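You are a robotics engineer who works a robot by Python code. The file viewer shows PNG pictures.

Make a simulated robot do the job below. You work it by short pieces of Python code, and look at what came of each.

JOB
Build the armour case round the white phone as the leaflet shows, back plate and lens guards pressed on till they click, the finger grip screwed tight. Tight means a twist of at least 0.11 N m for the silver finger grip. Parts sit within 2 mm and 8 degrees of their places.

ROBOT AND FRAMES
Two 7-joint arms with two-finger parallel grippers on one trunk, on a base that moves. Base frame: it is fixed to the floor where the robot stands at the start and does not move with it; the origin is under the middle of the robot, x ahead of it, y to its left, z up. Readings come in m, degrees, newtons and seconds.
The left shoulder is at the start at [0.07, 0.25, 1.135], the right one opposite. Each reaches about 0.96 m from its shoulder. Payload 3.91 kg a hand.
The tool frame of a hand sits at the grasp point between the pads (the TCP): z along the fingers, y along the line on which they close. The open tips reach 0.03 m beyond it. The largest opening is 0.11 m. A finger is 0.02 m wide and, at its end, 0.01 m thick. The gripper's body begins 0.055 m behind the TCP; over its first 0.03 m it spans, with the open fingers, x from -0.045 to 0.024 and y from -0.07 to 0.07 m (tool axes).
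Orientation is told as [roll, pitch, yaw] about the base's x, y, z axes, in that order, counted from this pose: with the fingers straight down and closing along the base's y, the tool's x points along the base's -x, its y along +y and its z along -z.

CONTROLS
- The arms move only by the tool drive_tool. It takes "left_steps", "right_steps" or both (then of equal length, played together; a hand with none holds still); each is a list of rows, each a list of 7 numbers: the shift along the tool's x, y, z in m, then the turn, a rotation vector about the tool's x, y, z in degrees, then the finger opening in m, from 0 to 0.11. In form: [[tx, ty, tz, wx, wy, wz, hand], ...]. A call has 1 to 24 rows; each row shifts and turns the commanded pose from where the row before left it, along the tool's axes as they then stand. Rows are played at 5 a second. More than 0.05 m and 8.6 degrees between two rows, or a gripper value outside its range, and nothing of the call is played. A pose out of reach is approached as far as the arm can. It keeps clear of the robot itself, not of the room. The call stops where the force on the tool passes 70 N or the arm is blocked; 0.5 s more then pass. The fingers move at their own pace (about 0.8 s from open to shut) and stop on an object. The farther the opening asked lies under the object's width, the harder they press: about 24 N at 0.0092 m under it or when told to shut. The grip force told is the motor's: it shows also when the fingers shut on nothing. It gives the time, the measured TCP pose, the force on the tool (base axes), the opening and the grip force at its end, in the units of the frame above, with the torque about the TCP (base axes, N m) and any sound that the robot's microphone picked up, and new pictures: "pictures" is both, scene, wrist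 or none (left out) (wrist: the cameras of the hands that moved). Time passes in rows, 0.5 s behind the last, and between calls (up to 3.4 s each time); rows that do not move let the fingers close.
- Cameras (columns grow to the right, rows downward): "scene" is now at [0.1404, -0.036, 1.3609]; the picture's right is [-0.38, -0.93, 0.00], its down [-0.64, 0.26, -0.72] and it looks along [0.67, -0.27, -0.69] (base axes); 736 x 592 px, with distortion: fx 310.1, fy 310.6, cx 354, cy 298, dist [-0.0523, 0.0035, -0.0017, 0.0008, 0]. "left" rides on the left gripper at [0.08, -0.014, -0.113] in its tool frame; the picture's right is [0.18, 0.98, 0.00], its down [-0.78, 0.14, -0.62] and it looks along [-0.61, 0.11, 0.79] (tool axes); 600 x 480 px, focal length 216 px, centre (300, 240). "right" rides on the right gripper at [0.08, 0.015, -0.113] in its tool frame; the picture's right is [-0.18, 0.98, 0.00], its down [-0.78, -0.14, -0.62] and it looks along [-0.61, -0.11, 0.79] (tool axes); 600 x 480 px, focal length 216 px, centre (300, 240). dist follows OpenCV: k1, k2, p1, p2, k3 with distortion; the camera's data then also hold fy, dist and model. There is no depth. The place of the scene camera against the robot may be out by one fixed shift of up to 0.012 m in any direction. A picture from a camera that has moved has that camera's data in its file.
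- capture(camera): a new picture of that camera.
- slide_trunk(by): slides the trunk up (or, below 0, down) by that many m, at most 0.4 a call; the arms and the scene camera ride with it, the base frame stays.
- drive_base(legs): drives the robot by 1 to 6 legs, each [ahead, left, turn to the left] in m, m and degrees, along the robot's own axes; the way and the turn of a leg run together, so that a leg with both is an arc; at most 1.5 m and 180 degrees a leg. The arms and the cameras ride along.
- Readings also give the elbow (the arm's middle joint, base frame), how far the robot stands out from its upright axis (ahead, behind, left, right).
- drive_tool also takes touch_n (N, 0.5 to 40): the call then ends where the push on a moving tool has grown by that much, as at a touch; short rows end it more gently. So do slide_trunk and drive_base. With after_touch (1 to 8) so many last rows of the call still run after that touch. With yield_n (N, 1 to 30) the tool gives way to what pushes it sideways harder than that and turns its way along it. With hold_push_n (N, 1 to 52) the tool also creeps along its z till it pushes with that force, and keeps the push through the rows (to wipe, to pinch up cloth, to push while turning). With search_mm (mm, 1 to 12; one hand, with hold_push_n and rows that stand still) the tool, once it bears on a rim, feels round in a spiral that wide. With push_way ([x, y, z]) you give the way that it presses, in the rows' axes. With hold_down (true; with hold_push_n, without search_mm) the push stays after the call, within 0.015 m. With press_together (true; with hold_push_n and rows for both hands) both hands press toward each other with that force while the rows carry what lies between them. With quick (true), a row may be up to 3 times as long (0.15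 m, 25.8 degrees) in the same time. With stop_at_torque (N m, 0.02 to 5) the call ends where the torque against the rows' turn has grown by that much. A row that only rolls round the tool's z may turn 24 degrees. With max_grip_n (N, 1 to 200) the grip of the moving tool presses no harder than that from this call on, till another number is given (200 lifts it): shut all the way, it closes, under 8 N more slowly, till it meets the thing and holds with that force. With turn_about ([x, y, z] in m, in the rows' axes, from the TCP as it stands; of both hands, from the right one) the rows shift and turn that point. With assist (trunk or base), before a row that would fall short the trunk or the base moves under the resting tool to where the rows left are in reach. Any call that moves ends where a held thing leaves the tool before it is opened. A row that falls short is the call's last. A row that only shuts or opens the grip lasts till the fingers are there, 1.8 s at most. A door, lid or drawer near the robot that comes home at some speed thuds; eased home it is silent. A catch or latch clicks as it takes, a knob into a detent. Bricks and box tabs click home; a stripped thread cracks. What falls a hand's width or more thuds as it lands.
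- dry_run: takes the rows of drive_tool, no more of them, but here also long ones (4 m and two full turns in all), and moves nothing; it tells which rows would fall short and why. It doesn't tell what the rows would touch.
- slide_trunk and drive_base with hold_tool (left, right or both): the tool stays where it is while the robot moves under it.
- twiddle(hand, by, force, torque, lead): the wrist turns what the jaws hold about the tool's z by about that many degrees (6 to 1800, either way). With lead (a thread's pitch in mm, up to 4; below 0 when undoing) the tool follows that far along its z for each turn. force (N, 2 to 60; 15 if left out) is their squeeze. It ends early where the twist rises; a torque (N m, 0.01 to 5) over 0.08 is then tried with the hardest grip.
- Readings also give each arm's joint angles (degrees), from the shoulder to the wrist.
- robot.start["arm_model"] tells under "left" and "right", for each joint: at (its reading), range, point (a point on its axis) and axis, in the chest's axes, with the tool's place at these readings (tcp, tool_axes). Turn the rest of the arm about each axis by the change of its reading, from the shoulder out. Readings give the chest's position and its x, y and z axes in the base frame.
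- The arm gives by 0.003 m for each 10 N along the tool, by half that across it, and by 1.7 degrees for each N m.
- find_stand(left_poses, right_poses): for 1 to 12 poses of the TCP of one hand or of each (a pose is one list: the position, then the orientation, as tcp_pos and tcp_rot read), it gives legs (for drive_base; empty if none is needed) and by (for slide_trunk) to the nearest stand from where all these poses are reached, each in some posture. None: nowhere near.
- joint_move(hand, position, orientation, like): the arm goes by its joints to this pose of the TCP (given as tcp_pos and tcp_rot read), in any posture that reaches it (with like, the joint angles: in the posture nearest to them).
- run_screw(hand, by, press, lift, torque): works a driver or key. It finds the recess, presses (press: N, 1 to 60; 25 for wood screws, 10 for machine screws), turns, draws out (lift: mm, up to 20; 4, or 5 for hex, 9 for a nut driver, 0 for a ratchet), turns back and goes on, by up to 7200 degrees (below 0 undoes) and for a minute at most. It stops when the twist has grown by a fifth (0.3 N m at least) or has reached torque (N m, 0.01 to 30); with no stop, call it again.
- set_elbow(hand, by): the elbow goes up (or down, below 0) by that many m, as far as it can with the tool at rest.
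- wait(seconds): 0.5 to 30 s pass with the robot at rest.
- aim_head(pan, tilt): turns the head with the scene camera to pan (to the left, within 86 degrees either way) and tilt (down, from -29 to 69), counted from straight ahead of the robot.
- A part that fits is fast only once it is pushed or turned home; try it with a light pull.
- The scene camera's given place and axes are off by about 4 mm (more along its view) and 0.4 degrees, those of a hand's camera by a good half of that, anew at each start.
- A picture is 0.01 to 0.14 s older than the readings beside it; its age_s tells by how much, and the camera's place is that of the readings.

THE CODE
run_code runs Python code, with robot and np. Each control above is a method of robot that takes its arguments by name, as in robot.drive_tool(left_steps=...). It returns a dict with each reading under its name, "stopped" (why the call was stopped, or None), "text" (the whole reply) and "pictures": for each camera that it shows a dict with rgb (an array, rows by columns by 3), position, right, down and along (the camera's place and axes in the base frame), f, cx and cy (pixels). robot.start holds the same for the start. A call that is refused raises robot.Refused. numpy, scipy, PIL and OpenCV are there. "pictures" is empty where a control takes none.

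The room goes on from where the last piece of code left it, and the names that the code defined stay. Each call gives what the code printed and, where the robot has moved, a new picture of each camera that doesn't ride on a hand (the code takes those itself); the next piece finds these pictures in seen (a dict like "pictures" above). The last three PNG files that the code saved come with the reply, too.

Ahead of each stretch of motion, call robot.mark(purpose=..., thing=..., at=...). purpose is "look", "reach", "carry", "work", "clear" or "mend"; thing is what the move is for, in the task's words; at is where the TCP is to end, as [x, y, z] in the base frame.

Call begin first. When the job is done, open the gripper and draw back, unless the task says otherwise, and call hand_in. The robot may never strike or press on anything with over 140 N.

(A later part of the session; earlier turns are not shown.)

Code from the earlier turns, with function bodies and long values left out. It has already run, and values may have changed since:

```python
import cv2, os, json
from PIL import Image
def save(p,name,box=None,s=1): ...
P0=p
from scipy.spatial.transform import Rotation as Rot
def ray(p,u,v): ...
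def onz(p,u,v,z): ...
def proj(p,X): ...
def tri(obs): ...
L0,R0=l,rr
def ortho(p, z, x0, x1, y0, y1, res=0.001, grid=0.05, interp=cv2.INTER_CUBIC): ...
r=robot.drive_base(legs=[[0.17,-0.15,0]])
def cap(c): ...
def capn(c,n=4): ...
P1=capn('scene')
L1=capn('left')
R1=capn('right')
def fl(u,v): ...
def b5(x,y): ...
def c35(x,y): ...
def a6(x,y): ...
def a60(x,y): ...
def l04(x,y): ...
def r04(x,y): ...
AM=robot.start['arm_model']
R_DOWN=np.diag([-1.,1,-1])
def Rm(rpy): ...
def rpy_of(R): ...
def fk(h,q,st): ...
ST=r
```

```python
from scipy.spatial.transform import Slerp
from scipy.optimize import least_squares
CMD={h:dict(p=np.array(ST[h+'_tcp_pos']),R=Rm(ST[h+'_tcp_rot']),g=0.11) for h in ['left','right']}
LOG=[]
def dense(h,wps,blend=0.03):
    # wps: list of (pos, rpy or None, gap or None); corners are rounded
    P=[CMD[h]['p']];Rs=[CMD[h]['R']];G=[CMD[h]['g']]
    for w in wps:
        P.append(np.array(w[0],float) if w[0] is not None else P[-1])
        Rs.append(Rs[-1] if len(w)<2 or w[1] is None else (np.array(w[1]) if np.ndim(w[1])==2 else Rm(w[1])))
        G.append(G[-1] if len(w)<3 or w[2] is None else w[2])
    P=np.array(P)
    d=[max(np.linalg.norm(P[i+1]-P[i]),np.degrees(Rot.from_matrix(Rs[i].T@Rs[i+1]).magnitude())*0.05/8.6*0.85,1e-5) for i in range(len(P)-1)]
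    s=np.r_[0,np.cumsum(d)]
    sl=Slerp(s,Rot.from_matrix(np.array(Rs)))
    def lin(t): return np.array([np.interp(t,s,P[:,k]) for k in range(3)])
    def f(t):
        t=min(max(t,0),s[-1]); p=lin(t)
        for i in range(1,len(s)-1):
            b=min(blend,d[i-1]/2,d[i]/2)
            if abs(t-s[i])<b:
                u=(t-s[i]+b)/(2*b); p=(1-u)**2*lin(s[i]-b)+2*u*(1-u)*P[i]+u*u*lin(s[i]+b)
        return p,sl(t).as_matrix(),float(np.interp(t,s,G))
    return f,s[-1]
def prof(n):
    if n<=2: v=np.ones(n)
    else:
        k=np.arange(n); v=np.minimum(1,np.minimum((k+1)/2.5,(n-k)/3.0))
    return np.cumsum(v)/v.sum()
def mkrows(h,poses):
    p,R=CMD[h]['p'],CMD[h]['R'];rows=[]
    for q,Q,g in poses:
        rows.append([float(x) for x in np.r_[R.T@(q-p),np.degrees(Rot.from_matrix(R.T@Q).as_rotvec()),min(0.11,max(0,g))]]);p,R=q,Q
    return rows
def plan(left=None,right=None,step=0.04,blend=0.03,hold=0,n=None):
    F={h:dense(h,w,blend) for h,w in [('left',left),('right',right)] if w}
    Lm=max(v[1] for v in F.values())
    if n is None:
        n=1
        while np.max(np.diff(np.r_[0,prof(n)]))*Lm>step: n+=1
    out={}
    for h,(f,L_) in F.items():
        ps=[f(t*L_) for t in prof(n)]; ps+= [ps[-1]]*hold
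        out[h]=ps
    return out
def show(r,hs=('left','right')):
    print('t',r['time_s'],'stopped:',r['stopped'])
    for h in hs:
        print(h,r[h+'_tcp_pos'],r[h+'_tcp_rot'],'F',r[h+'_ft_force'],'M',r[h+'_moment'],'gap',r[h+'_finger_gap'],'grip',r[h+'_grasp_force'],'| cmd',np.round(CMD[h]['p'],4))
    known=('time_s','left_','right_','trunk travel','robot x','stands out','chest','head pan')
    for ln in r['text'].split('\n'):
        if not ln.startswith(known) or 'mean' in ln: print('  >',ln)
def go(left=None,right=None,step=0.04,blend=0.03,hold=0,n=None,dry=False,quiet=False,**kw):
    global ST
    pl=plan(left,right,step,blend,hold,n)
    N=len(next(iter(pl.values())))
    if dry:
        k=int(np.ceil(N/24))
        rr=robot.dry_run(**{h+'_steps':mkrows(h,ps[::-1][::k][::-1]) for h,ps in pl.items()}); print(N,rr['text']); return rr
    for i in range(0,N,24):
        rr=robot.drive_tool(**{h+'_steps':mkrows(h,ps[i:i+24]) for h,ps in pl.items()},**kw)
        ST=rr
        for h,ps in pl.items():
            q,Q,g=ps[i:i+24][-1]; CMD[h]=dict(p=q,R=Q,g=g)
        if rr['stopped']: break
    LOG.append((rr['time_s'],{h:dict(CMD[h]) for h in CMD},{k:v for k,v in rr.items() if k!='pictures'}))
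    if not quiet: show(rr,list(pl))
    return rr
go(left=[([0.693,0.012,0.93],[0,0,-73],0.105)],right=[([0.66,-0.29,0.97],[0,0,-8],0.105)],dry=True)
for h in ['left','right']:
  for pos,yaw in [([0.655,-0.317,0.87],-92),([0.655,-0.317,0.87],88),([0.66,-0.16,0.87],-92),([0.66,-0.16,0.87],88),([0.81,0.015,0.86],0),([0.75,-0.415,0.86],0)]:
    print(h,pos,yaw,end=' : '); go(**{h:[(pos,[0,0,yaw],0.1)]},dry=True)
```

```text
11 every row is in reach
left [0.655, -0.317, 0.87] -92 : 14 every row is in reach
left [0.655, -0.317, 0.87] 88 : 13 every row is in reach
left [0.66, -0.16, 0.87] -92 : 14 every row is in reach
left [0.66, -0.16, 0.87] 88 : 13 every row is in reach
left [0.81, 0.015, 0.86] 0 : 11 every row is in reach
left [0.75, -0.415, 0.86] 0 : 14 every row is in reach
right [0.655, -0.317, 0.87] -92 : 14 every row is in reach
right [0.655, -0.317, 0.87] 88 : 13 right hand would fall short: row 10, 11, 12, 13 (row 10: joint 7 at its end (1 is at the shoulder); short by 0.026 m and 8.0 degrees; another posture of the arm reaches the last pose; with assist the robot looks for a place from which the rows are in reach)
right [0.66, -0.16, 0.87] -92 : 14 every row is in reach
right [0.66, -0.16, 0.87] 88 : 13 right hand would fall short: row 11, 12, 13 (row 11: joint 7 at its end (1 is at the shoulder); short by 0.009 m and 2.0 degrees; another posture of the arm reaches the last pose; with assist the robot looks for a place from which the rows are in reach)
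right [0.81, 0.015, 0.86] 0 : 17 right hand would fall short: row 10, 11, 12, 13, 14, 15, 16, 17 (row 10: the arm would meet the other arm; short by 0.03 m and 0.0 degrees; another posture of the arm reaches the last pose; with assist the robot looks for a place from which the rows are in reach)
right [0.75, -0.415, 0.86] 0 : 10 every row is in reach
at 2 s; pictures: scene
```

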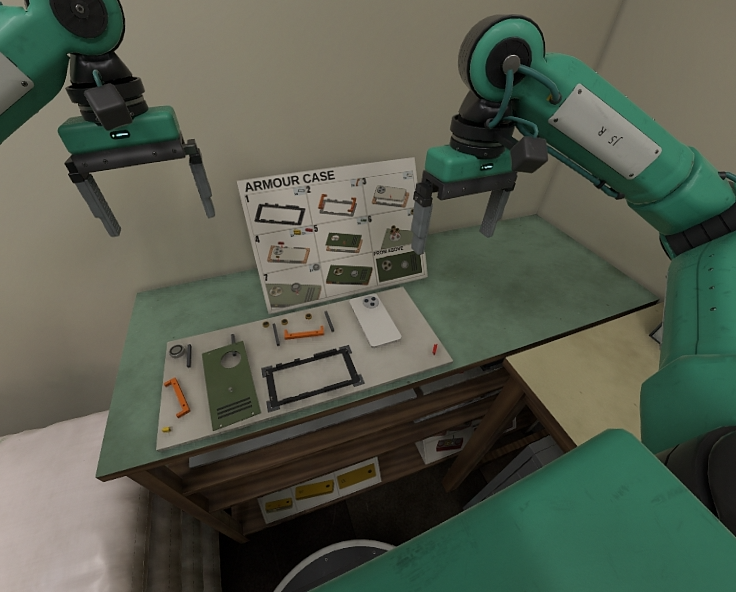

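```python
VIEWS=[]
def look(h,n=4):
    p=capn(h,n); p['hand']=h; p['st']={k:v for k,v in ST.items() if k!='pictures'}
    if h in CMD: p['cmd']=dict(CMD[h])
    VIEWS.append(p); return p
def flip(p):
    q=dict(p); q['rgb']=np.ascontiguousarray(p['rgb'][::-1,::-1]); q['right']=-p['right']; q['down']=-p['down']; q['cx']=599-p['cx']; q['cy']=479-p['cy']; return q
robot.mark(purpose='reach',thing='orange bumper',at=[0.693,0.012,0.857])
r=go(left=[([0.693,0.012,0.915],[0,0,-73],0.105)])
L2=look('left')
save(flip(L2),'a.png',None,2)
R=Rm(r['left_tcp_rot']); p=L2; print(np.round(R.T@(p['position']-r['left_tcp_pos']),4),np.round(R.T@p['right'],4),np.round(R.T@p['along'],4))
R=CMD['left']['R']; print(np.round(R.T@(p['position']-CMD['left']['p']),4),np.round(R.T@p['right'],4),np.round(R.T@p['along'],4))
print(r['text'])
```

```text
t 5.4 stopped: None
left [0.6938, 0.0127, 0.9143] [0.1, 0.0, -73.1] F [0.9, -0.5, -0.3] M [0.01, 0.02, -0.02] gap 0.1071 grip 0.1 | cmd [0.693 0.012 0.915]
  > left joints allow a turn about the tool's z of: [160.0, -170.0]
[ 0.0815 -0.013  -0.1129] [0.1771 0.9842 0.0032] [-0.6062  0.1065  0.7881]
[ 0.082  -0.0121 -0.1122] [0.1754 0.9845 0.0015] [-0.6064  0.1068  0.7879]
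time_s: 5.4
left_tcp_pos: [0.6938, 0.0127, 0.9143]
left_tcp_rot: [0.1, 0.0, -73.1]
left_ft_force: [0.9, -0.5, -0.3]
left_moment: [0.01, 0.02, -0.02]
left_finger_gap: 0.1071
left_grasp_force: 0.1
left_joint angles: [87.3, 42.6, -91.0, 112.6, 86.9, -88.0, -3.2]
left_elbow: [0.5451, 0.3508, 1.1208]
right_tcp_pos: [0.6105, -0.4666, 1.1305]
right_tcp_rot: [0.2, 0.1, 0.2]
right_ft_force: [0.6, 0.1, -0.4]
right_moment: [-0.01, -0.03, -0.03]
right_finger_gap: 0.1103
right_grasp_force: 0.1
right_joint angles: [94.5, 63.1, -63.0, 120.3, -71.3, 115.2, -118.2]
right_elbow: [0.4339, -0.7494, 1.1588]
left joints allow a turn about the tool's z of: [160.0, -170.0]
trunk travel left (down, up): [-0.57, 0.37]
robot x, y, heading: [0.1663, -0.1516, 0.4]
stands out: [0.595, 0.29, 0.575, 0.68]
chest position: [0.1705, -0.1532, 1.135]
chest axes: [[1.0, 0.0033, -0.0036], [-0.0033, 1.0, 0.0005], [0.0036, -0.0005, 1.0]]
head pan, tilt: [-22.0, 43.7]
at 5 s; pictures: scene, a.png
```

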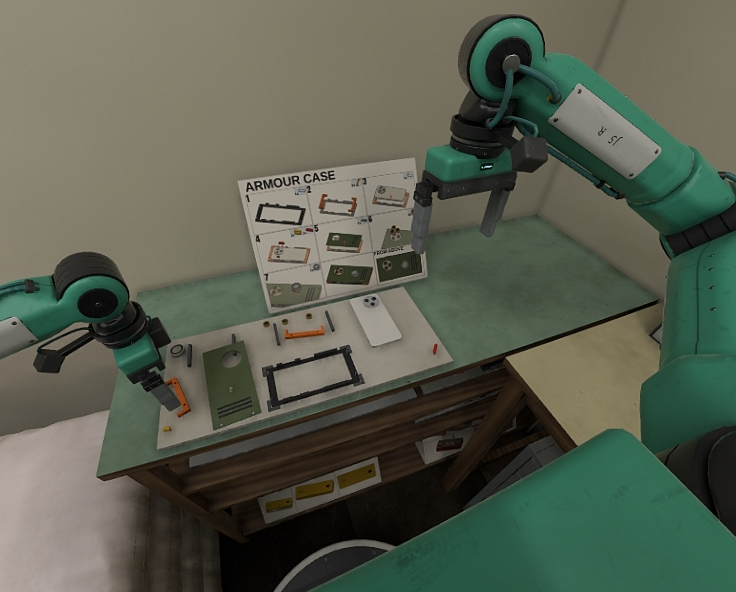

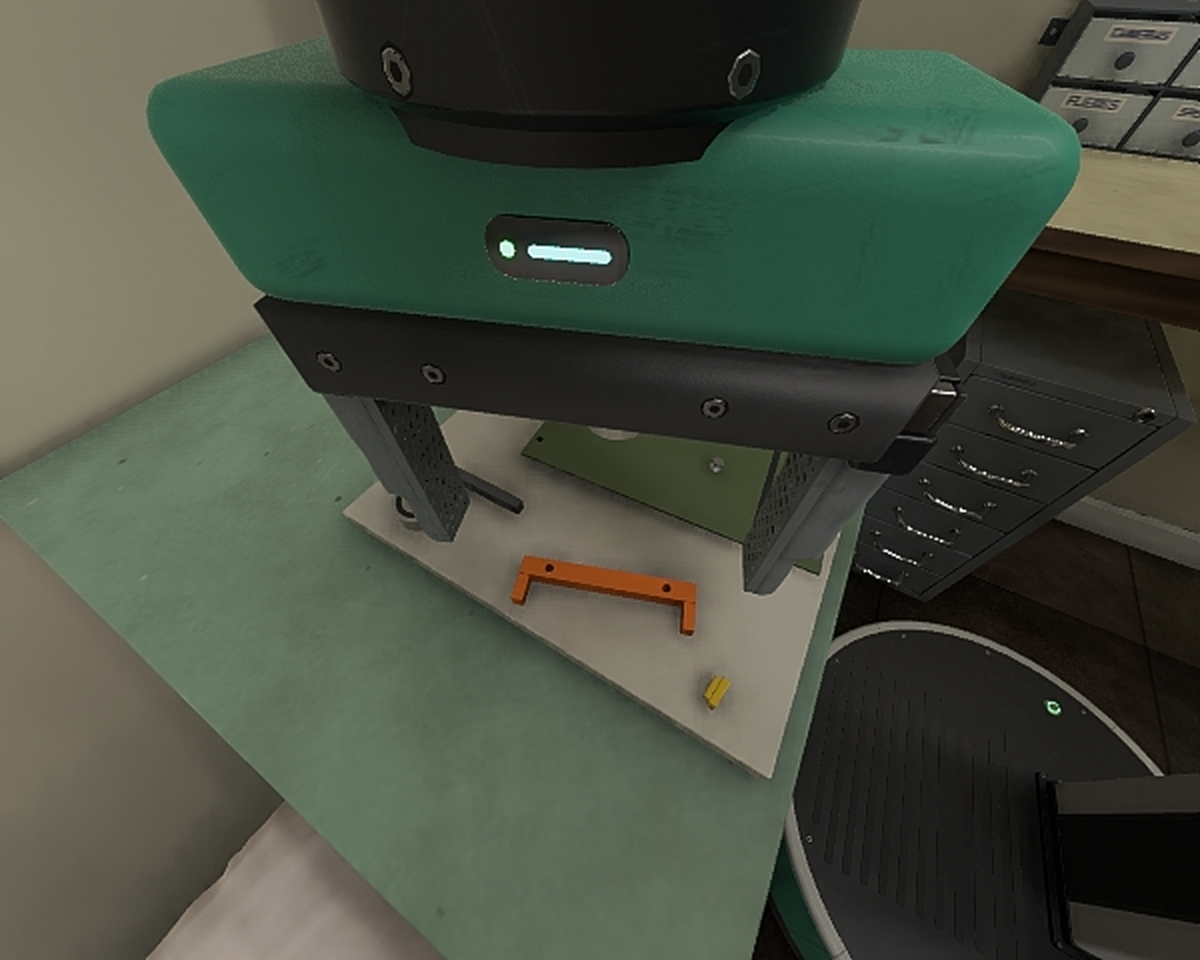

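```python
def flip(p):
    q=dict(p); q['rgb']=np.ascontiguousarray(p['rgb'][::-1,::-1]); q['right']=-p['right']; q['down']=-p['down']; q['cx']=299.5; q['cy']=239.5; return q
L0['st']=robot.start; R0['st']=robot.start
L0,L1,L2,R0,R1=[flip(x) for x in (L0,L1,L2,R0,R1)]
VIEWS=[L2]
def look(h,n=4):
    p=capn(h,n)
    if h in CMD: p=flip(p); p['cmd']=dict(CMD[h])
    p['hand']=h; p['st']={k:v for k,v in ST.items() if k!='pictures'}
    VIEWS.append(p); return p
def zoom(p,box,s,name=None,pts=None,lines=None,gamma=1.0,gain=1.0,tick=10):
    rgb=p['rgb'] if isinstance(p,dict) else p
    x0,y0,x1,y1=[int(b) for b in box]
    im=np.array(Image.fromarray(rgb).crop((x0,y0,x1,y1)))
    im=np.clip(255*gain*(im/255.)**gamma,0,255).astype(np.uint8)
    im=cv2.resize(im,None,fx=s,fy=s,interpolation=cv2.INTER_CUBIC)
    T=lambda u,v:(int(round(((u-x0+.5)*s-.5)*16)),int(round(((v-y0+.5)*s-.5)*16)))
    for u in range((x0//tick+1)*tick,x1,tick):
        c=int((u-x0+.5)*s); cv2.line(im,(c,0),(c,8),(0,255,255),1); cv2.putText(im,str(u),(c-12,20),0,0.38,(0,255,255),1)
    for v in range((y0//tick+1)*tick,y1,tick):
        c=int((v-y0+.5)*s); cv2.line(im,(0,c),(8,c),(0,255,255),1); cv2.putText(im,str(v),(10,c+4),0,0.38,(0,255,255),1)
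    if pts is not None:
        for u,v in pts: cv2.circle(im,T(u,v),32,(0,255,0),-1,cv2.LINE_AA,4)
    if lines is not None:
        for i,ln in enumerate(lines):
            col=(0,255,0)
            if isinstance(ln,tuple): ln,col=ln
            for a,b in zip(ln[:-1],ln[1:]): cv2.line(im,T(*a),T(*b),col,1,cv2.LINE_AA,4)
    if name: Image.fromarray(im).save(name)
    return im
def Z(box,s): return lambda x,y:(box[0]+(x+.5)/s-.5,box[1]+(y+.5)/s-.5)
_=zoom(L2,(245,265,375,365),10,'a.png',gamma=0.8)
_=zoom(L2,(160,190,430,310),5,'b.png',gamma=0.7)
```

```text
at 5 s; pictures: a.png, b.png
```

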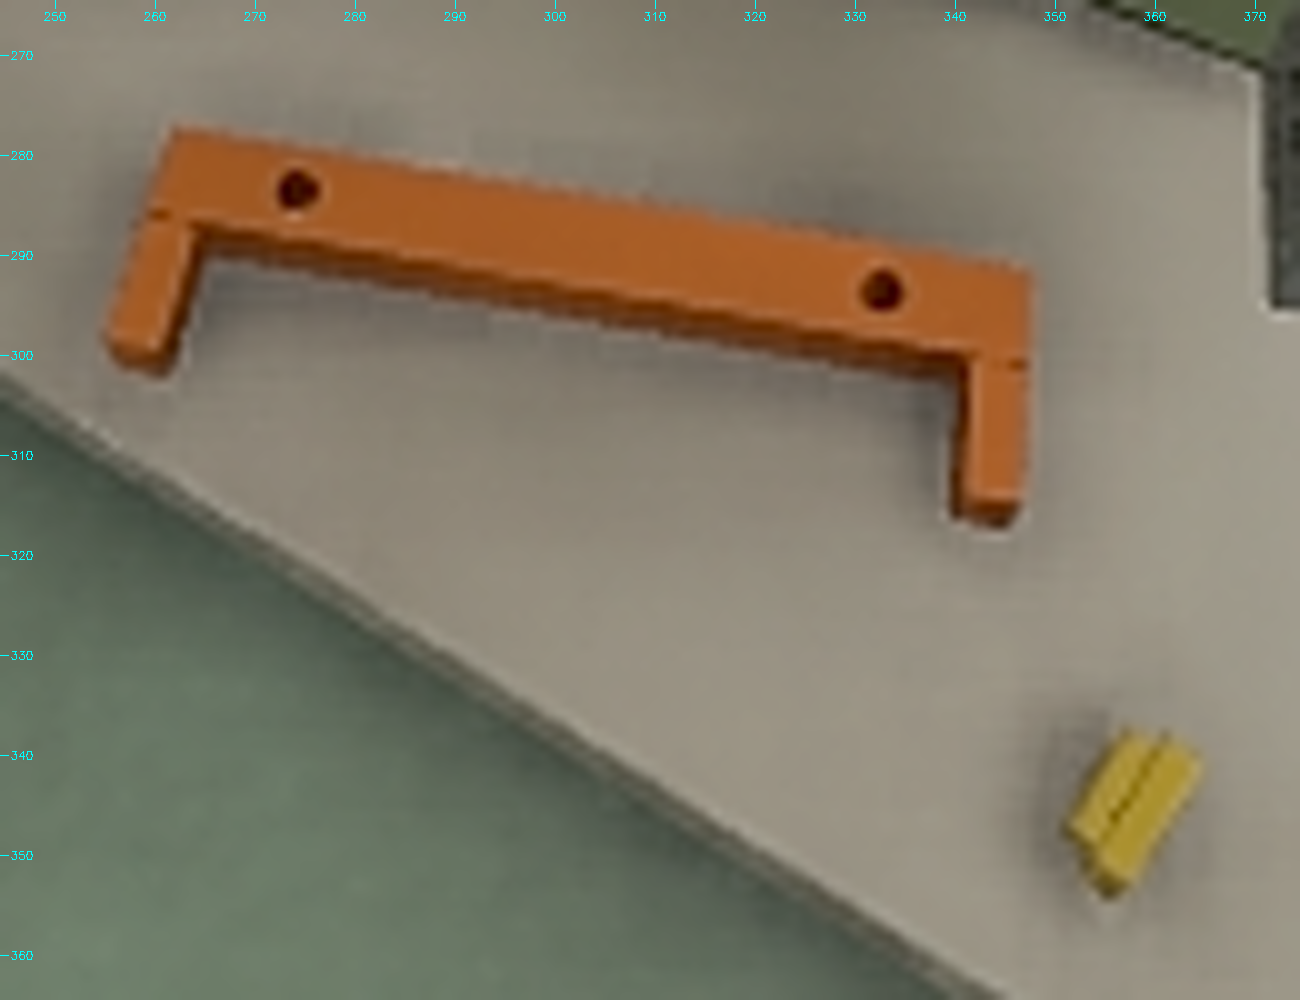

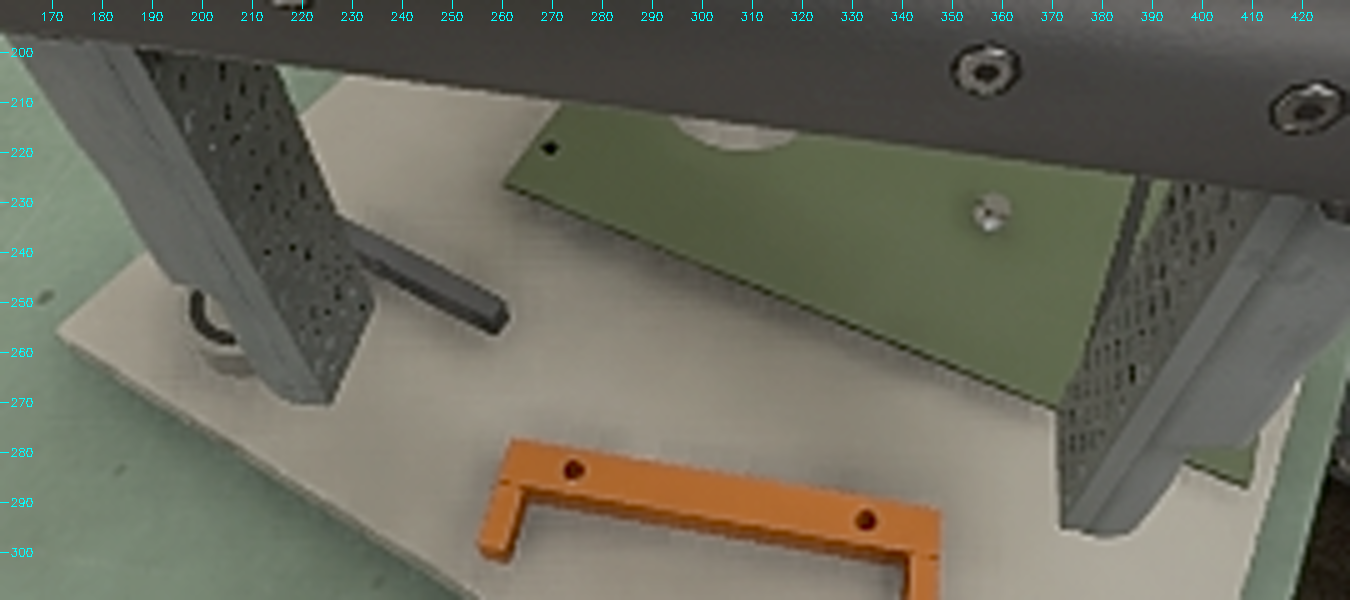

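```python
za=Z((245,265),10); zb=Z((160,190),5)
c35=Z((195,285),3.5); b5=Z((350,170),5)
l04=lambda x,y: fl(*Z((0,60),4)(x,y)); r04=lambda x,y: fl(*Z((200,150),4)(x,y))
np.set_printoptions(precision=4,suppress=True,linewidth=160)
print('b1 h1',tri([(L1,*c35(165,371)),(L0,*l04(1047,434)),(L2,*za(882,290))]))
print('b1 h2',tri([(L1,*c35(171,244)),(L0,*l04(1069,531)),(L2,*za(297,189))]))
print('mat FL',tri([(L1,*c35(210,33)),(L0,*l04(1086,697)),(L2,*zb(56,330))]))
print('mat NL',tri([(L1,*c35(20,513)),(L0,*l04(1160,320)),(L2,385,388.3)]))
for n,xy in dict(h1=(882,290),h2=(297,189),c1=(172,125),c2=(1034,268),e1=(104,341),e1i=(162,350),e2=(1025,500),e2i=(965,497),i1=(196,222),i2=(968,355)).items():
    print(n,onz(L2,*za(*xy),0.833))
def intool(p):
    q=dict(p); R=p['cmd']['R']
    q['position']=R.T@(p['position']-p['cmd']['p'])
    for k in ['right','down','along']: q[k]=R.T@p[k]
    return q
TL=dict(position=np.array([0.080,-0.014,-0.113]),right=-np.array([0.1763,0.9843,0.002]),down=-np.array([-0.7746,0.140,-0.6168]),along=np.array([-0.6072,0.1071,0.7873]),f=215.6,cx=299.5,cy=239.5)
for xy in [(331,404),(376,300),(1062,527),(1055,412)]:
    print(onz(TL,*zb(*xy),0.03))
```

```text
b1 h1 (array([ 0.667 , -0.0012,  0.838 ]), [array([-0.1, -0.2]), array([ 0.6, -0.2]), array([0.6, 1.3])])
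b1 h2 (array([0.7205, 0.0149, 0.838 ]), [array([-0.2, -0.2]), array([ 0.6, -0.3]), array([0.5, 1.4])])
mat FL (array([0.8427, 0.0348, 0.8283]), [array([-0.5, -0.1]), array([ 0.9, -0.2]), array([0.1, 1.5])])
mat NL (array([0.6037, 0.0482, 0.827 ]), [array([-0. ,  0.1]), array([ 0.9, -0.3]), array([0.2, 3. ])])
h1 [ 0.6682 -0.0045  0.833 ]
h2 [0.7235 0.012  0.833 ]
c1 [0.7383 0.0117 0.833 ]
c2 [ 0.656  -0.0132  0.833 ]
e1 [0.7315 0.0337 0.833 ]
e1i [0.7261 0.0319 0.833 ]
e2 [0.6493 0.0084 0.833 ]
e2i [0.6542 0.0106 0.833 ]
i1 [0.7304 0.0195 0.833 ]
i2 [ 0.6586 -0.0021  0.833 ]
[0.0089 0.0551 0.03  ]
[-0.0107  0.0553  0.03  ]
[ 0.0093 -0.0533  0.03  ]
[-0.0092 -0.0528  0.03  ]
at 5 s; pictures: none, as the robot has not moved
```

```python
r=go(left=[([0.6928,0.0102,0.868],[0,0,-73.4],0.102)],step=0.025)
L3=look('left')
_=zoom(L3,(140,190,480,400),4,'a.png',gamma=0.8)
_=zoom(L3,(215,235,395,345),8,'b.png',gamma=0.8)
print(intool(L3)['position'])
```

```text
t 6.3 stopped: None
left [0.6924, 0.0114, 0.8706] [0.2, -0.1, -73.6] F [-0.6, 0.3, 0.3] M [0.01, -0.02, -0.02] gap 0.102 grip 0.1 | cmd [0.6928 0.0102 0.868 ]
  > left joints allow a turn about the tool's z of: [160.0, -180.0]
[ 0.0818 -0.0145 -0.1139]
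at 6 s; pictures: scene, a.png, b.png
```

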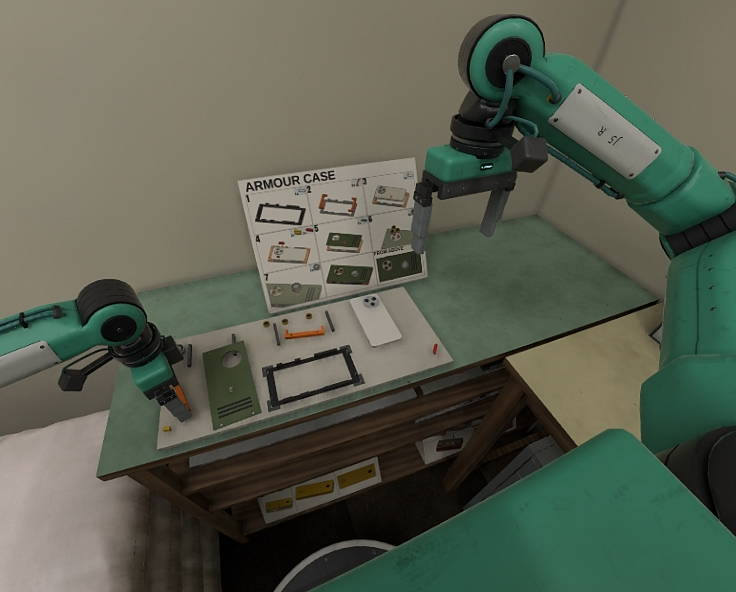

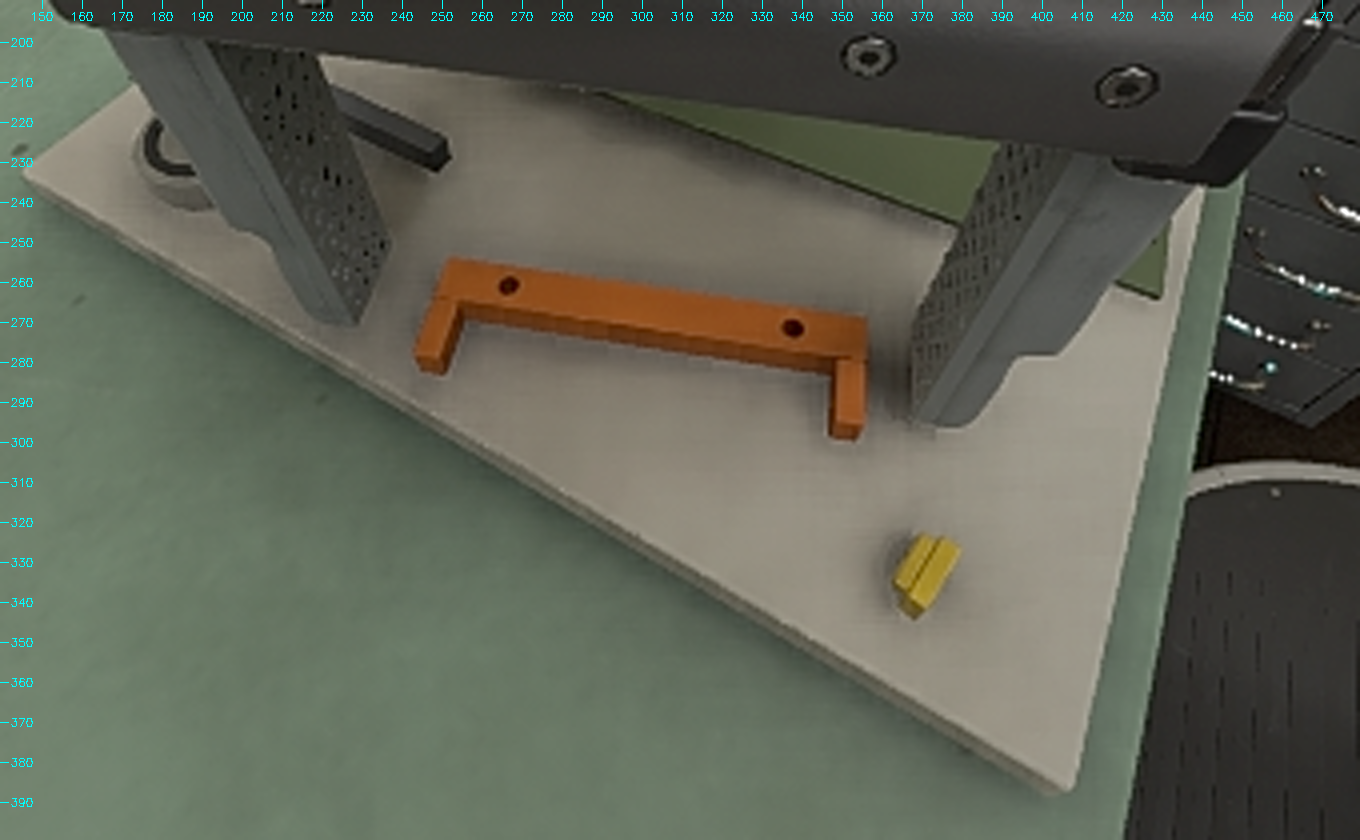

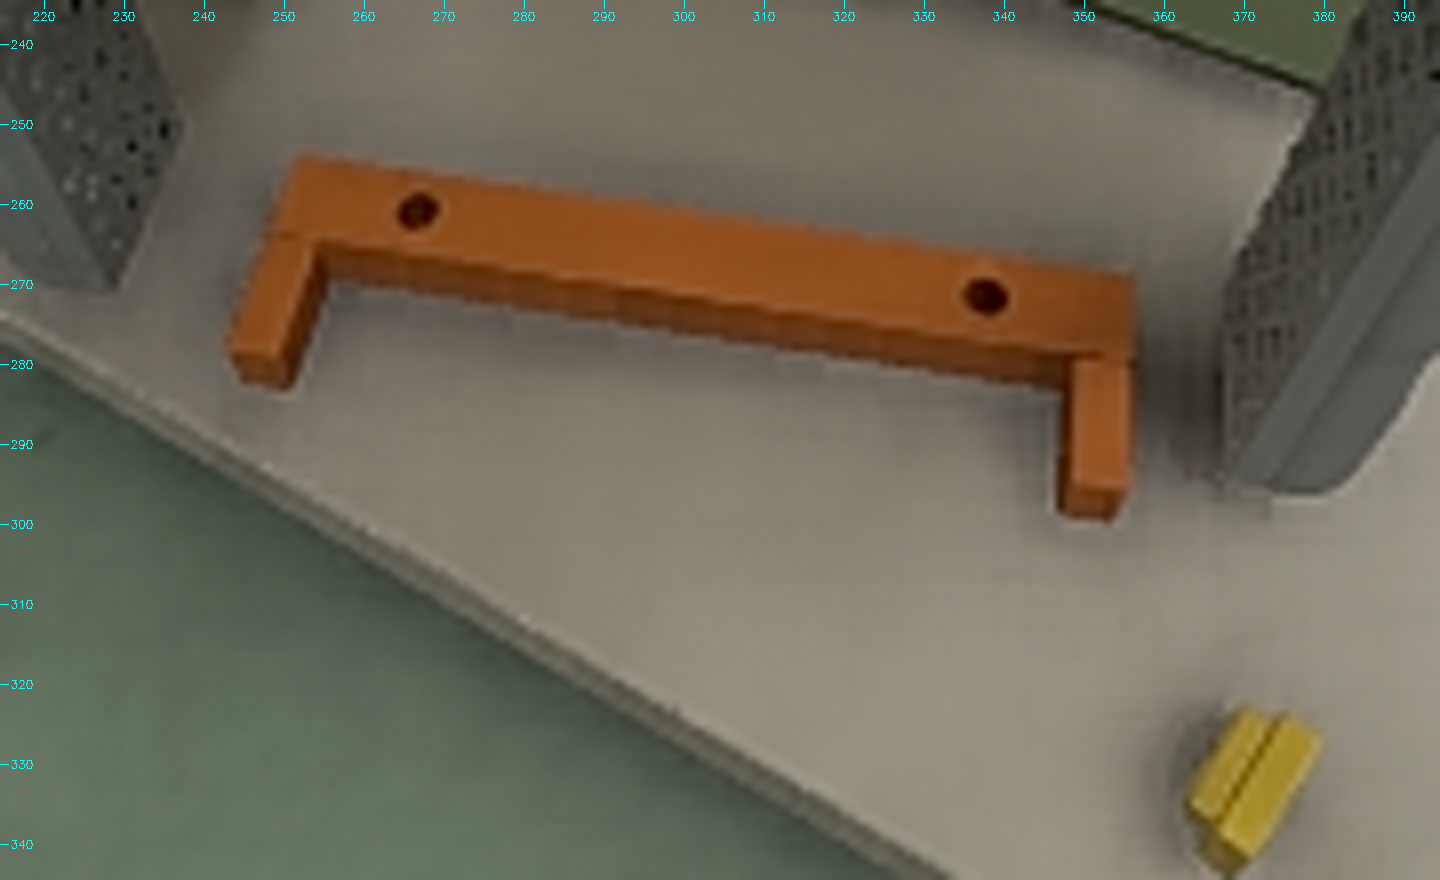

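```python
z3b=Z((215,235),8); z3a=Z((140,190),4)
def bycmd(p,T=None):
    T=T or (TL if p['hand']=='left' else TR)
    q=dict(p); R=p['cmd']['R']; q['position']=p['cmd']['p']+R@T['position']
    for k in ['right','down','along']: q[k]=R@T[k]
    return q
pairs=dict(h1=(za(882,290),z3b(986,297)),h2=(za(297,189),z3b(418,211)),FL=(zb(56,330),z3a(22,173)),NL=((385,388.3),z3a(1071,795)),c1=(za(172,125),z3b(300,154)),c2=(za(1034,268),z3b(1134,274)))
for n,(a,b) in pairs.items():
    print(n,tri([(L2,*a),(L3,*b)]),tri([(bycmd(L2),*a),(bycmd(L3),*b)]))
# height of the bumper from the inner wall
for top,bot in [((700,296),(700,334)),((1098,486),(1088,519))]:
    A=onz(L3,*z3b(*top),0.835)
    for hh in [0.007,0.008,0.009,0.01]: print(hh,proj(L3,A-[0,0,hh])[0],z3b(*bot))
print(L2['position'],L3['position'])
```

```text
h1 (array([ 0.6673, -0.0033,  0.8358]), [array([0.8, 0.2]), array([-0.9, -0.2])]) (array([ 0.6681, -0.0141,  0.8192]), [array([-0.2, -0. ]), array([0.3, 0.1])])
h2 (array([0.7243, 0.01  , 0.8291]), [array([ 0.7, -0.2]), array([-0.8,  0.2])]) (array([0.7267, 0.0051, 0.8219]), [array([-0.4,  0.2]), array([ 0.6, -0.1])])
FL (array([0.8519, 0.031 , 0.8201]), [array([ 0.2, -0.2]), array([-0.3,  0.2])]) (array([0.8575, 0.0276, 0.8139]), [array([-0.6,  0.5]), array([ 0.8, -0.5])])
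NL (array([0.6069, 0.0491, 0.8378]), [array([0.2, 1.1]), array([-0.4, -1.5])]) (array([0.5974, 0.0403, 0.8075]), [array([0.2, 1.4]), array([-0.4, -1.7])])
c1 (array([0.7395, 0.0096, 0.8291]), [array([ 0.7, -0.3]), array([-0.9,  0.3])]) (array([0.742 , 0.005 , 0.8227]), [array([-0.4,  0.2]), array([ 0.5, -0.1])])
c2 (array([ 0.6553, -0.0103,  0.8387]), [array([0.8, 0.3]), array([-0.9, -0.4])]) (array([ 0.655 , -0.0224,  0.8214]), [array([-0.2, -0. ]), array([0.2, 0.2])])
0.007 [301.9778 275.9368] (302.0625, 276.3125)
0.008 [301.9682 276.5403] (302.0625, 276.3125)
0.009 [301.9587 277.1383] (302.0625, 276.3125)
0.01 [301.9492 277.731 ] (302.0625, 276.3125)
0.007 [350.0309 299.2048] (350.5625, 299.4375)
0.008 [349.787  299.7404] (350.5625, 299.4375)
0.009 [349.5455 300.2709] (350.5625, 299.4375)
0.01 [349.3062 300.7962] (350.5625, 299.4375)
[0.6575 0.0869 1.0272] [0.6555 0.0844 0.9819]
at 6 s; pictures: none, as the robot has not moved
```

```python
def rows_call(h,rows,quiet=False,**kw):
    global ST
    rr=robot.drive_tool(**{h+'_steps':[[float(x) for x in w] for w in rows]},**kw); ST=rr
    if not rr['stopped']:
        p,R=CMD[h]['p'],CMD[h]['R']
        for w in rows:
            p=p+R@np.array(w[:3]); R=R@Rot.from_rotvec(np.radians(w[3:6])).as_matrix()
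        CMD[h]=dict(p=p,R=R,g=rows[-1][6])
    LOG.append((rr['time_s'],{k:dict(CMD[k]) for k in CMD},{k:v for k,v in rr.items() if k!='pictures'}))
    if not quiet: show(rr,[h])
    return rr
r=rows_call('left',[[0,0,0.004,0,0,0,0.102]]*2+[[0,0,0.001,0,0,0,0.102]]*14,touch_n=3)
L4=look('left')
print(L4['position'], fk('left',r['left_joint angles'],r)[0]-r['chest position'],fk('left',L3['st']['left_joint angles'],r)[0]-r['chest position'])
_=zoom(L4,(140,190,480,400),4,'a.png',gamma=0.8)
```

```text
t 7.6 stopped: stopped in row 4 (left hand): the force on the tool changed by as much as was asked; the commanded pose now lies on the row's line, as far along as the tool got
left [0.6908, 0.0115, 0.8622] [0.2, -0.1, -73.6] F [-0.9, -0.7, -0.4] M [0.02, 0.02, -0.02] gap 0.102 grip 0.1 | cmd [0.6928 0.0102 0.868 ]
  > left joints allow a turn about the tool's z of: [170.0, -180.0]
  > stopped in row 4 (left hand): the force on the tool changed by as much as was asked; the commanded pose now lies on the row's line, as far along as the tool got
[0.6534 0.0853 0.9754] [ 0.5171  0.1642 -0.2699] [ 0.5174  0.1646 -0.2622]
at 8 s; pictures: scene, a.png
```

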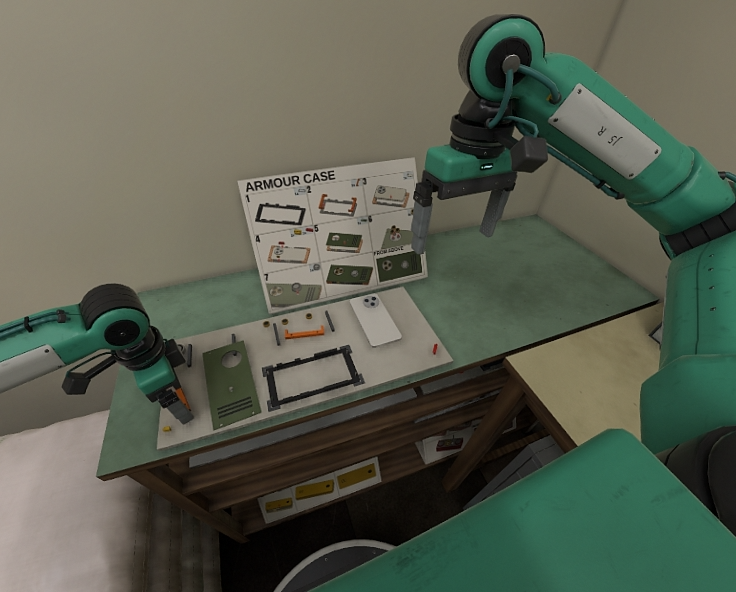

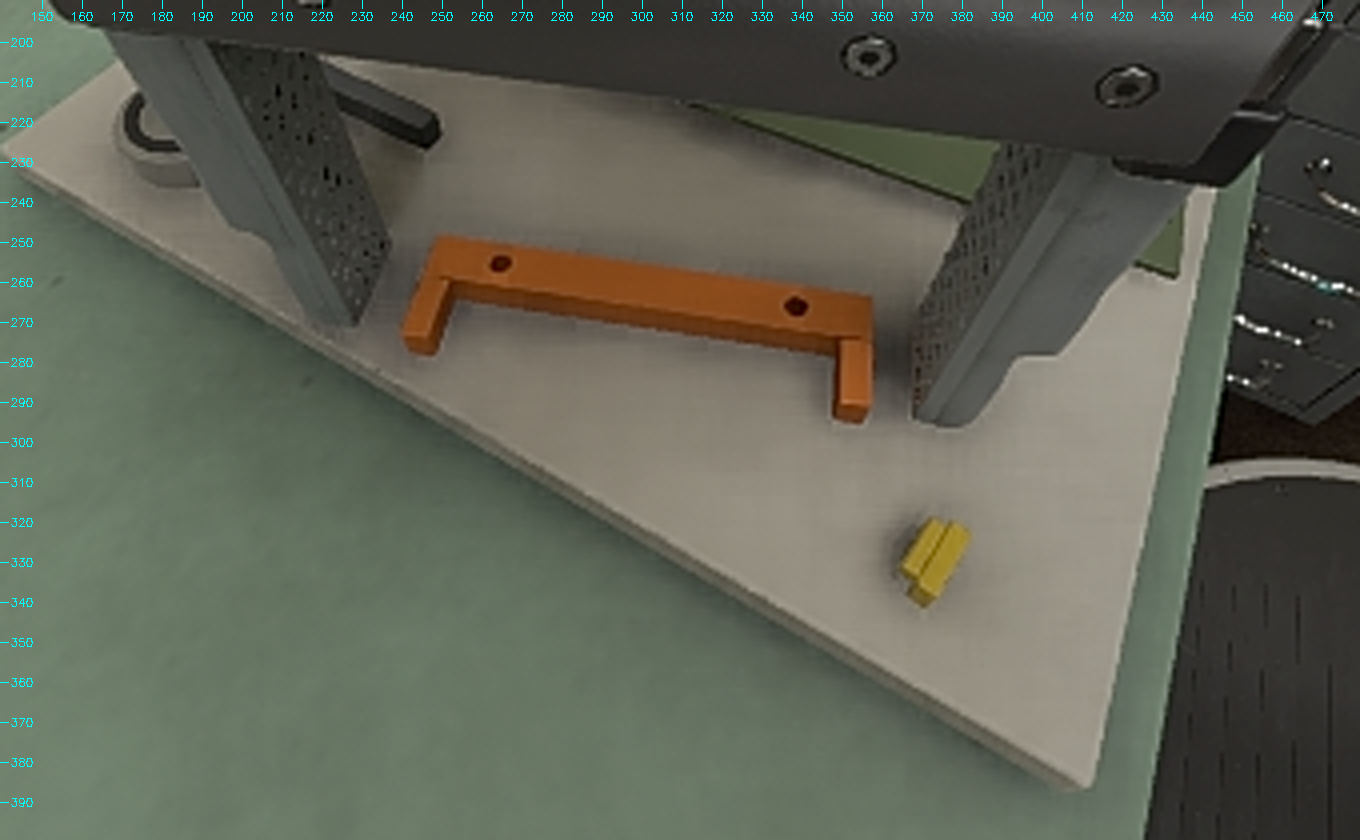

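```python
L0['hand']='left';L1['hand']='left';L1['st']=None
for p in [L2,L3,L4]:
    s=p['st']; a,b,_=fk('left',s['left_joint angles'],dict(s,**{'chest axes':np.eye(3),'chest position':[0,0,0]}))
    print(a,rpy_of(b),s['left_tcp_pos'],s['chest position'],s['chest axes'][2],p['position'])
ims=[zoom(L2,(370,373,400,403),10,gamma=.8,tick=5),zoom(L3,(392,373,422,403),10,gamma=.8,tick=5),zoom(L4,(396,371,426,401),10,gamma=.8,tick=5),zoom(L1,(186,416,216,446),10,gamma=.8,tick=5)]
ims2=[zoom(L2,(156,240,186,270),10,gamma=.8,tick=5),zoom(L3,(130,218,160,248),10,gamma=.8,tick=5),zoom(L4,(125,212,155,242),10,gamma=.8,tick=5),zoom(L1,(240,279,270,309),10,gamma=.8,tick=5)]
save(np.vstack([np.hstack(ims),np.hstack(ims2)]),'a.png')
def blob(p,u,v,rad=5,dark=True,ch=0):
    im=p['rgb'][...,ch].astype(float) if ch is not None else p['rgb'].astype(float).mean(2)
    if not dark: im=-im
    for _ in range(4):
        yy,xx=np.mgrid[int(v)-rad-2:int(v)+rad+3,int(u)-rad-2:int(u)+rad+3]
        d=np.hypot(xx-u,yy-v); w=im[yy,xx]
        bg=np.median(w[(d>rad-1)&(d<=rad)]); lo=w[d<=rad].min()
        ww=np.clip((bg-w)/(bg-lo)-0.15,0,0.7)*(d<=rad); u=(ww*xx).sum()/ww.sum(); v=(ww*yy).sum()/ww.sum()
    return u,v
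for p,a,b in [(L2,za(882,290),za(297,189)),(L3,z3b(986,297),z3b(418,211)),(L4,z3a(796,306),z3a(501,263))]:
    a=blob(p,*a,4);b=blob(p,*b,4); A=onz(TL,*a,0.887)-TL['position'];B=onz(TL,*b,0.887)-TL['position']; print(a,b,A,B,np.linalg.norm(A-B), 0.056/np.linalg.norm(A-B))
```

```text
[ 0.5197  0.1658 -0.2156] [  0.3777  -0.2723 -73.2672] [0.6938, 0.0127, 0.9143] [0.1705, -0.1532, 1.135] [0.0036, -0.0005, 1.0] [0.6575 0.0869 1.0272]
[ 0.5188  0.1628 -0.2604] [  0.5179  -0.4034 -73.8814] [0.6924, 0.0114, 0.8706] [0.1706, -0.1532, 1.135] [0.0036, -0.0005, 1.0] [0.6555 0.0844 0.9819]
[ 0.5185  0.1624 -0.2682] [  0.5004  -0.436  -73.8776] [0.6908, 0.0115, 0.8622] [0.1705, -0.1532, 1.1349] [0.0035, -0.0005, 1.0] [0.6534 0.0853 0.9754]
(np.float64(332.817641280182), np.float64(293.6603588232253)) (np.float64(274.2619209039548), np.float64(283.5656497175141)) [-0.467  -0.0851  1.    ] [-0.4687  0.212   1.    ] 0.2971521698582128 0.18845563209826333
(np.float64(337.8485258089043), np.float64(271.68437948804603)) (np.float64(266.7370857248658), np.float64(260.9337159785225)) [-0.5949 -0.1011  1.    ] [-0.593  0.286  1.   ] 0.3870718599135988 0.14467597828604792
(np.float64(338.630869899923), np.float64(266.2263279445727)) (np.float64(264.6952692563162), np.float64(255.40246992545934)) [-0.6291 -0.103   1.    ] [-0.6261  0.3069  1.    ] 0.40986469401746806 0.13663045589775374
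at 8 s; pictures: a.png
```

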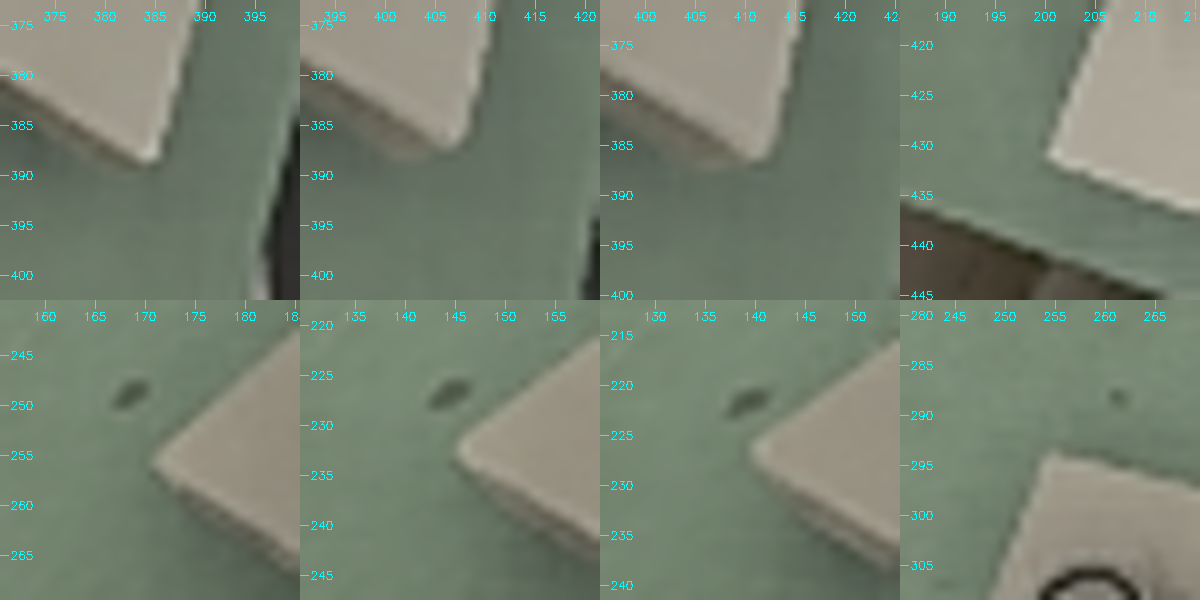

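```python
CMD['left']['p']=np.array([0.6928,0.0102,0.8617])
r=rows_call('left',[[0,0,-0.0015,0,0,0,0.094],[0,0,0,0,0,0,0.074],[0,0,0,0,0,0,0.074]],max_grip_n=18)
L5=look('left')
_=zoom(L5,(205,225,385,335),8,'a.png',gamma=0.8)
def fkc(h,s):
    a,b,_=fk(h,s[h+'_joint angles'],s); return a,b
for p in [L2,L3,L4,L5]:
    a,b=fkc('left',p['st']); print(a,rpy_of(b),np.array(p['st']['left_tcp_pos'])-a,p['position']-b@TL['position']-a)
```

```text
t 8.8 stopped: None
left [0.6919, 0.0107, 0.8642] [0.1, 0.0, -73.6] F [-0.1, -0.1, 1.8] M [-0.03, -0.03, 0.03] gap 0.0839 grip 17.1 | cmd [0.6928 0.0102 0.8632]
  > left_mean force: [-0.42, 0.09, 2.0]
  > right_mean force: [0.53, -0.02, -0.08]
  > left joints allow a turn about the tool's z of: [170.0, -180.0]
[0.6889 0.0144 0.9176] [  0.1886  -0.1851 -73.0774] [ 0.0049 -0.0017 -0.0033] [ 0.0058 -0.0002 -0.0031]
[0.6879 0.0114 0.8728] [  0.3278  -0.3183 -73.6911] [ 0.0045 -0.     -0.0022] [ 0.0043 -0.0003 -0.0033]
[0.6876 0.011  0.865 ] [  0.3158  -0.3525 -73.693 ] [ 0.0032  0.0005 -0.0028] [ 0.0025  0.0009 -0.002 ]
[0.6885 0.0115 0.8673] [  0.3544  -0.2972 -73.5593] [ 0.0034 -0.0008 -0.0031] [ 0.0038  0.0008 -0.0027]
at 9 s; pictures: scene, a.png
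```

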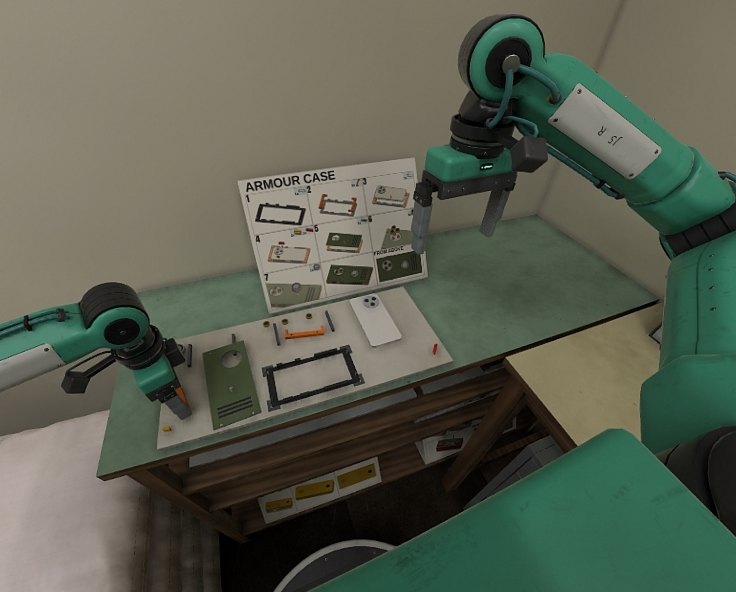

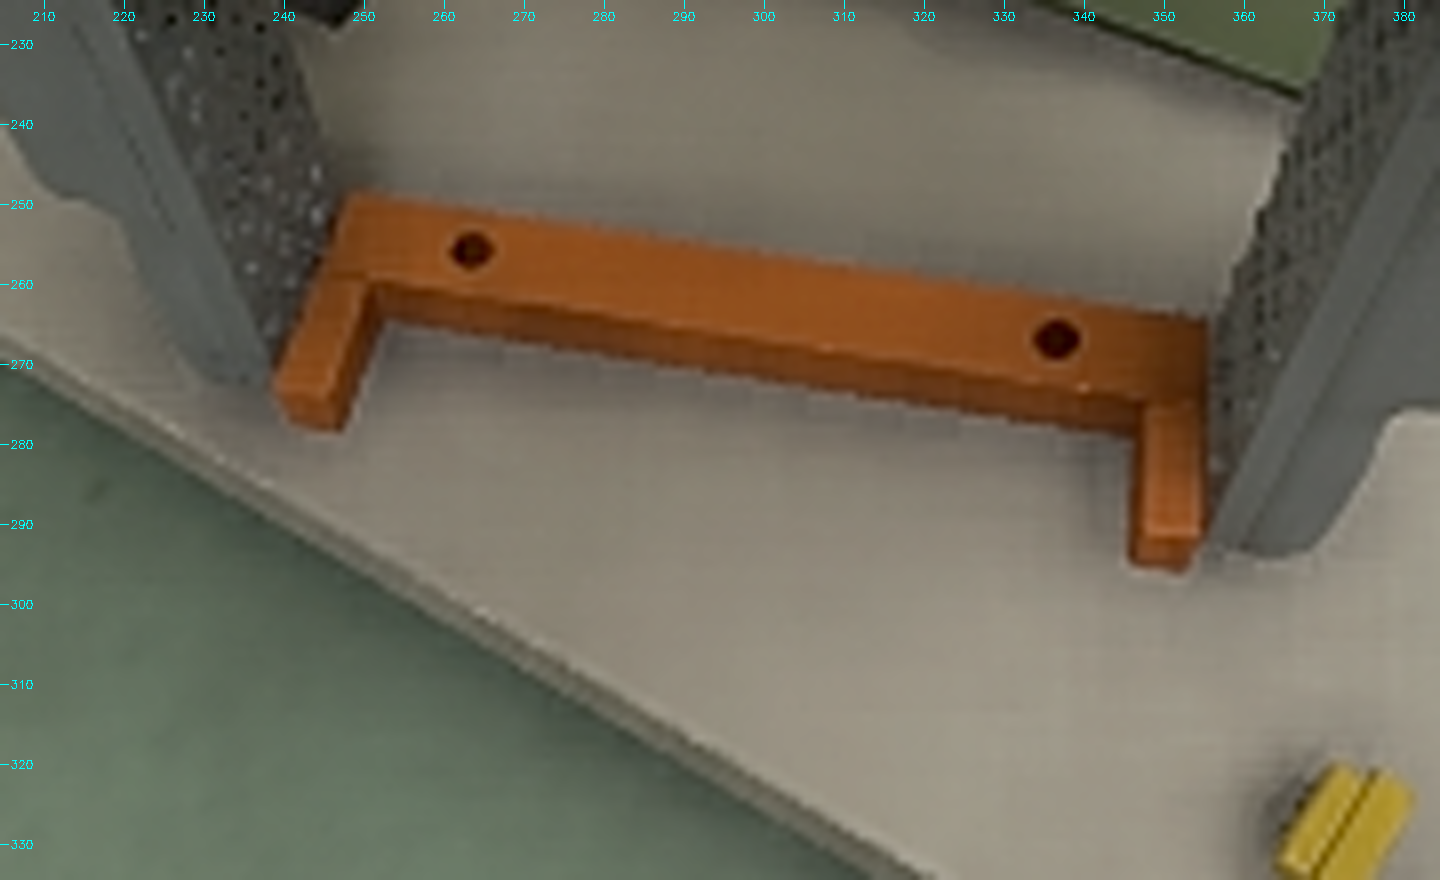

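```python
z5=Z((205,225),8)
for zt in [0.022,0.024,0.026]:
    c1=onz(TL,*z5(349,191),zt);c2=onz(TL,*z5(1209,318),zt);h1=onz(TL,*blob(L5,*z5(1056,339),4),zt);h2=onz(TL,*blob(L5,*z5(471,250),4),zt)
    print(zt,c1,c2,c1[1]-c2[1],h1,h2,h2[1]-h1[1])
print(onz(TL,*z5(272,388),0.03),onz(TL,*z5(1207,543),0.03))
_=zoom(L1,(310,380,450,480),9,'a.png',gamma=0.55)
_=zoom(R1,(90,310,230,400),9,'b.png',gamma=0.55)
_=zoom(P1,(255,338,370,415),11,'c.png',gamma=0.55)
```

```text
0.022 [-0.0085  0.0417  0.022 ] [-0.0088 -0.0401  0.022 ] 0.08174857484706013 [-0.004  -0.0266  0.022 ] [-0.004   0.0282  0.022 ] 0.05479639688377928
0.024 [-0.0098  0.0425  0.024 ] [-0.0101 -0.0404  0.024 ] 0.08295966484479436 [-0.0053 -0.0267  0.024 ] [-0.0052  0.0289  0.024 ] 0.05560819535613157
0.026 [-0.0111  0.0433  0.026 ] [-0.0114 -0.0408  0.026 ] 0.08417075484252859 [-0.0065 -0.0269  0.026 ] [-0.0065  0.0295  0.026 ] 0.05641999382848386
[0.0093 0.0448 0.03  ] [ 0.0095 -0.0418  0.03  ]
at 9 s; pictures: a.png, b.png, c.png
```

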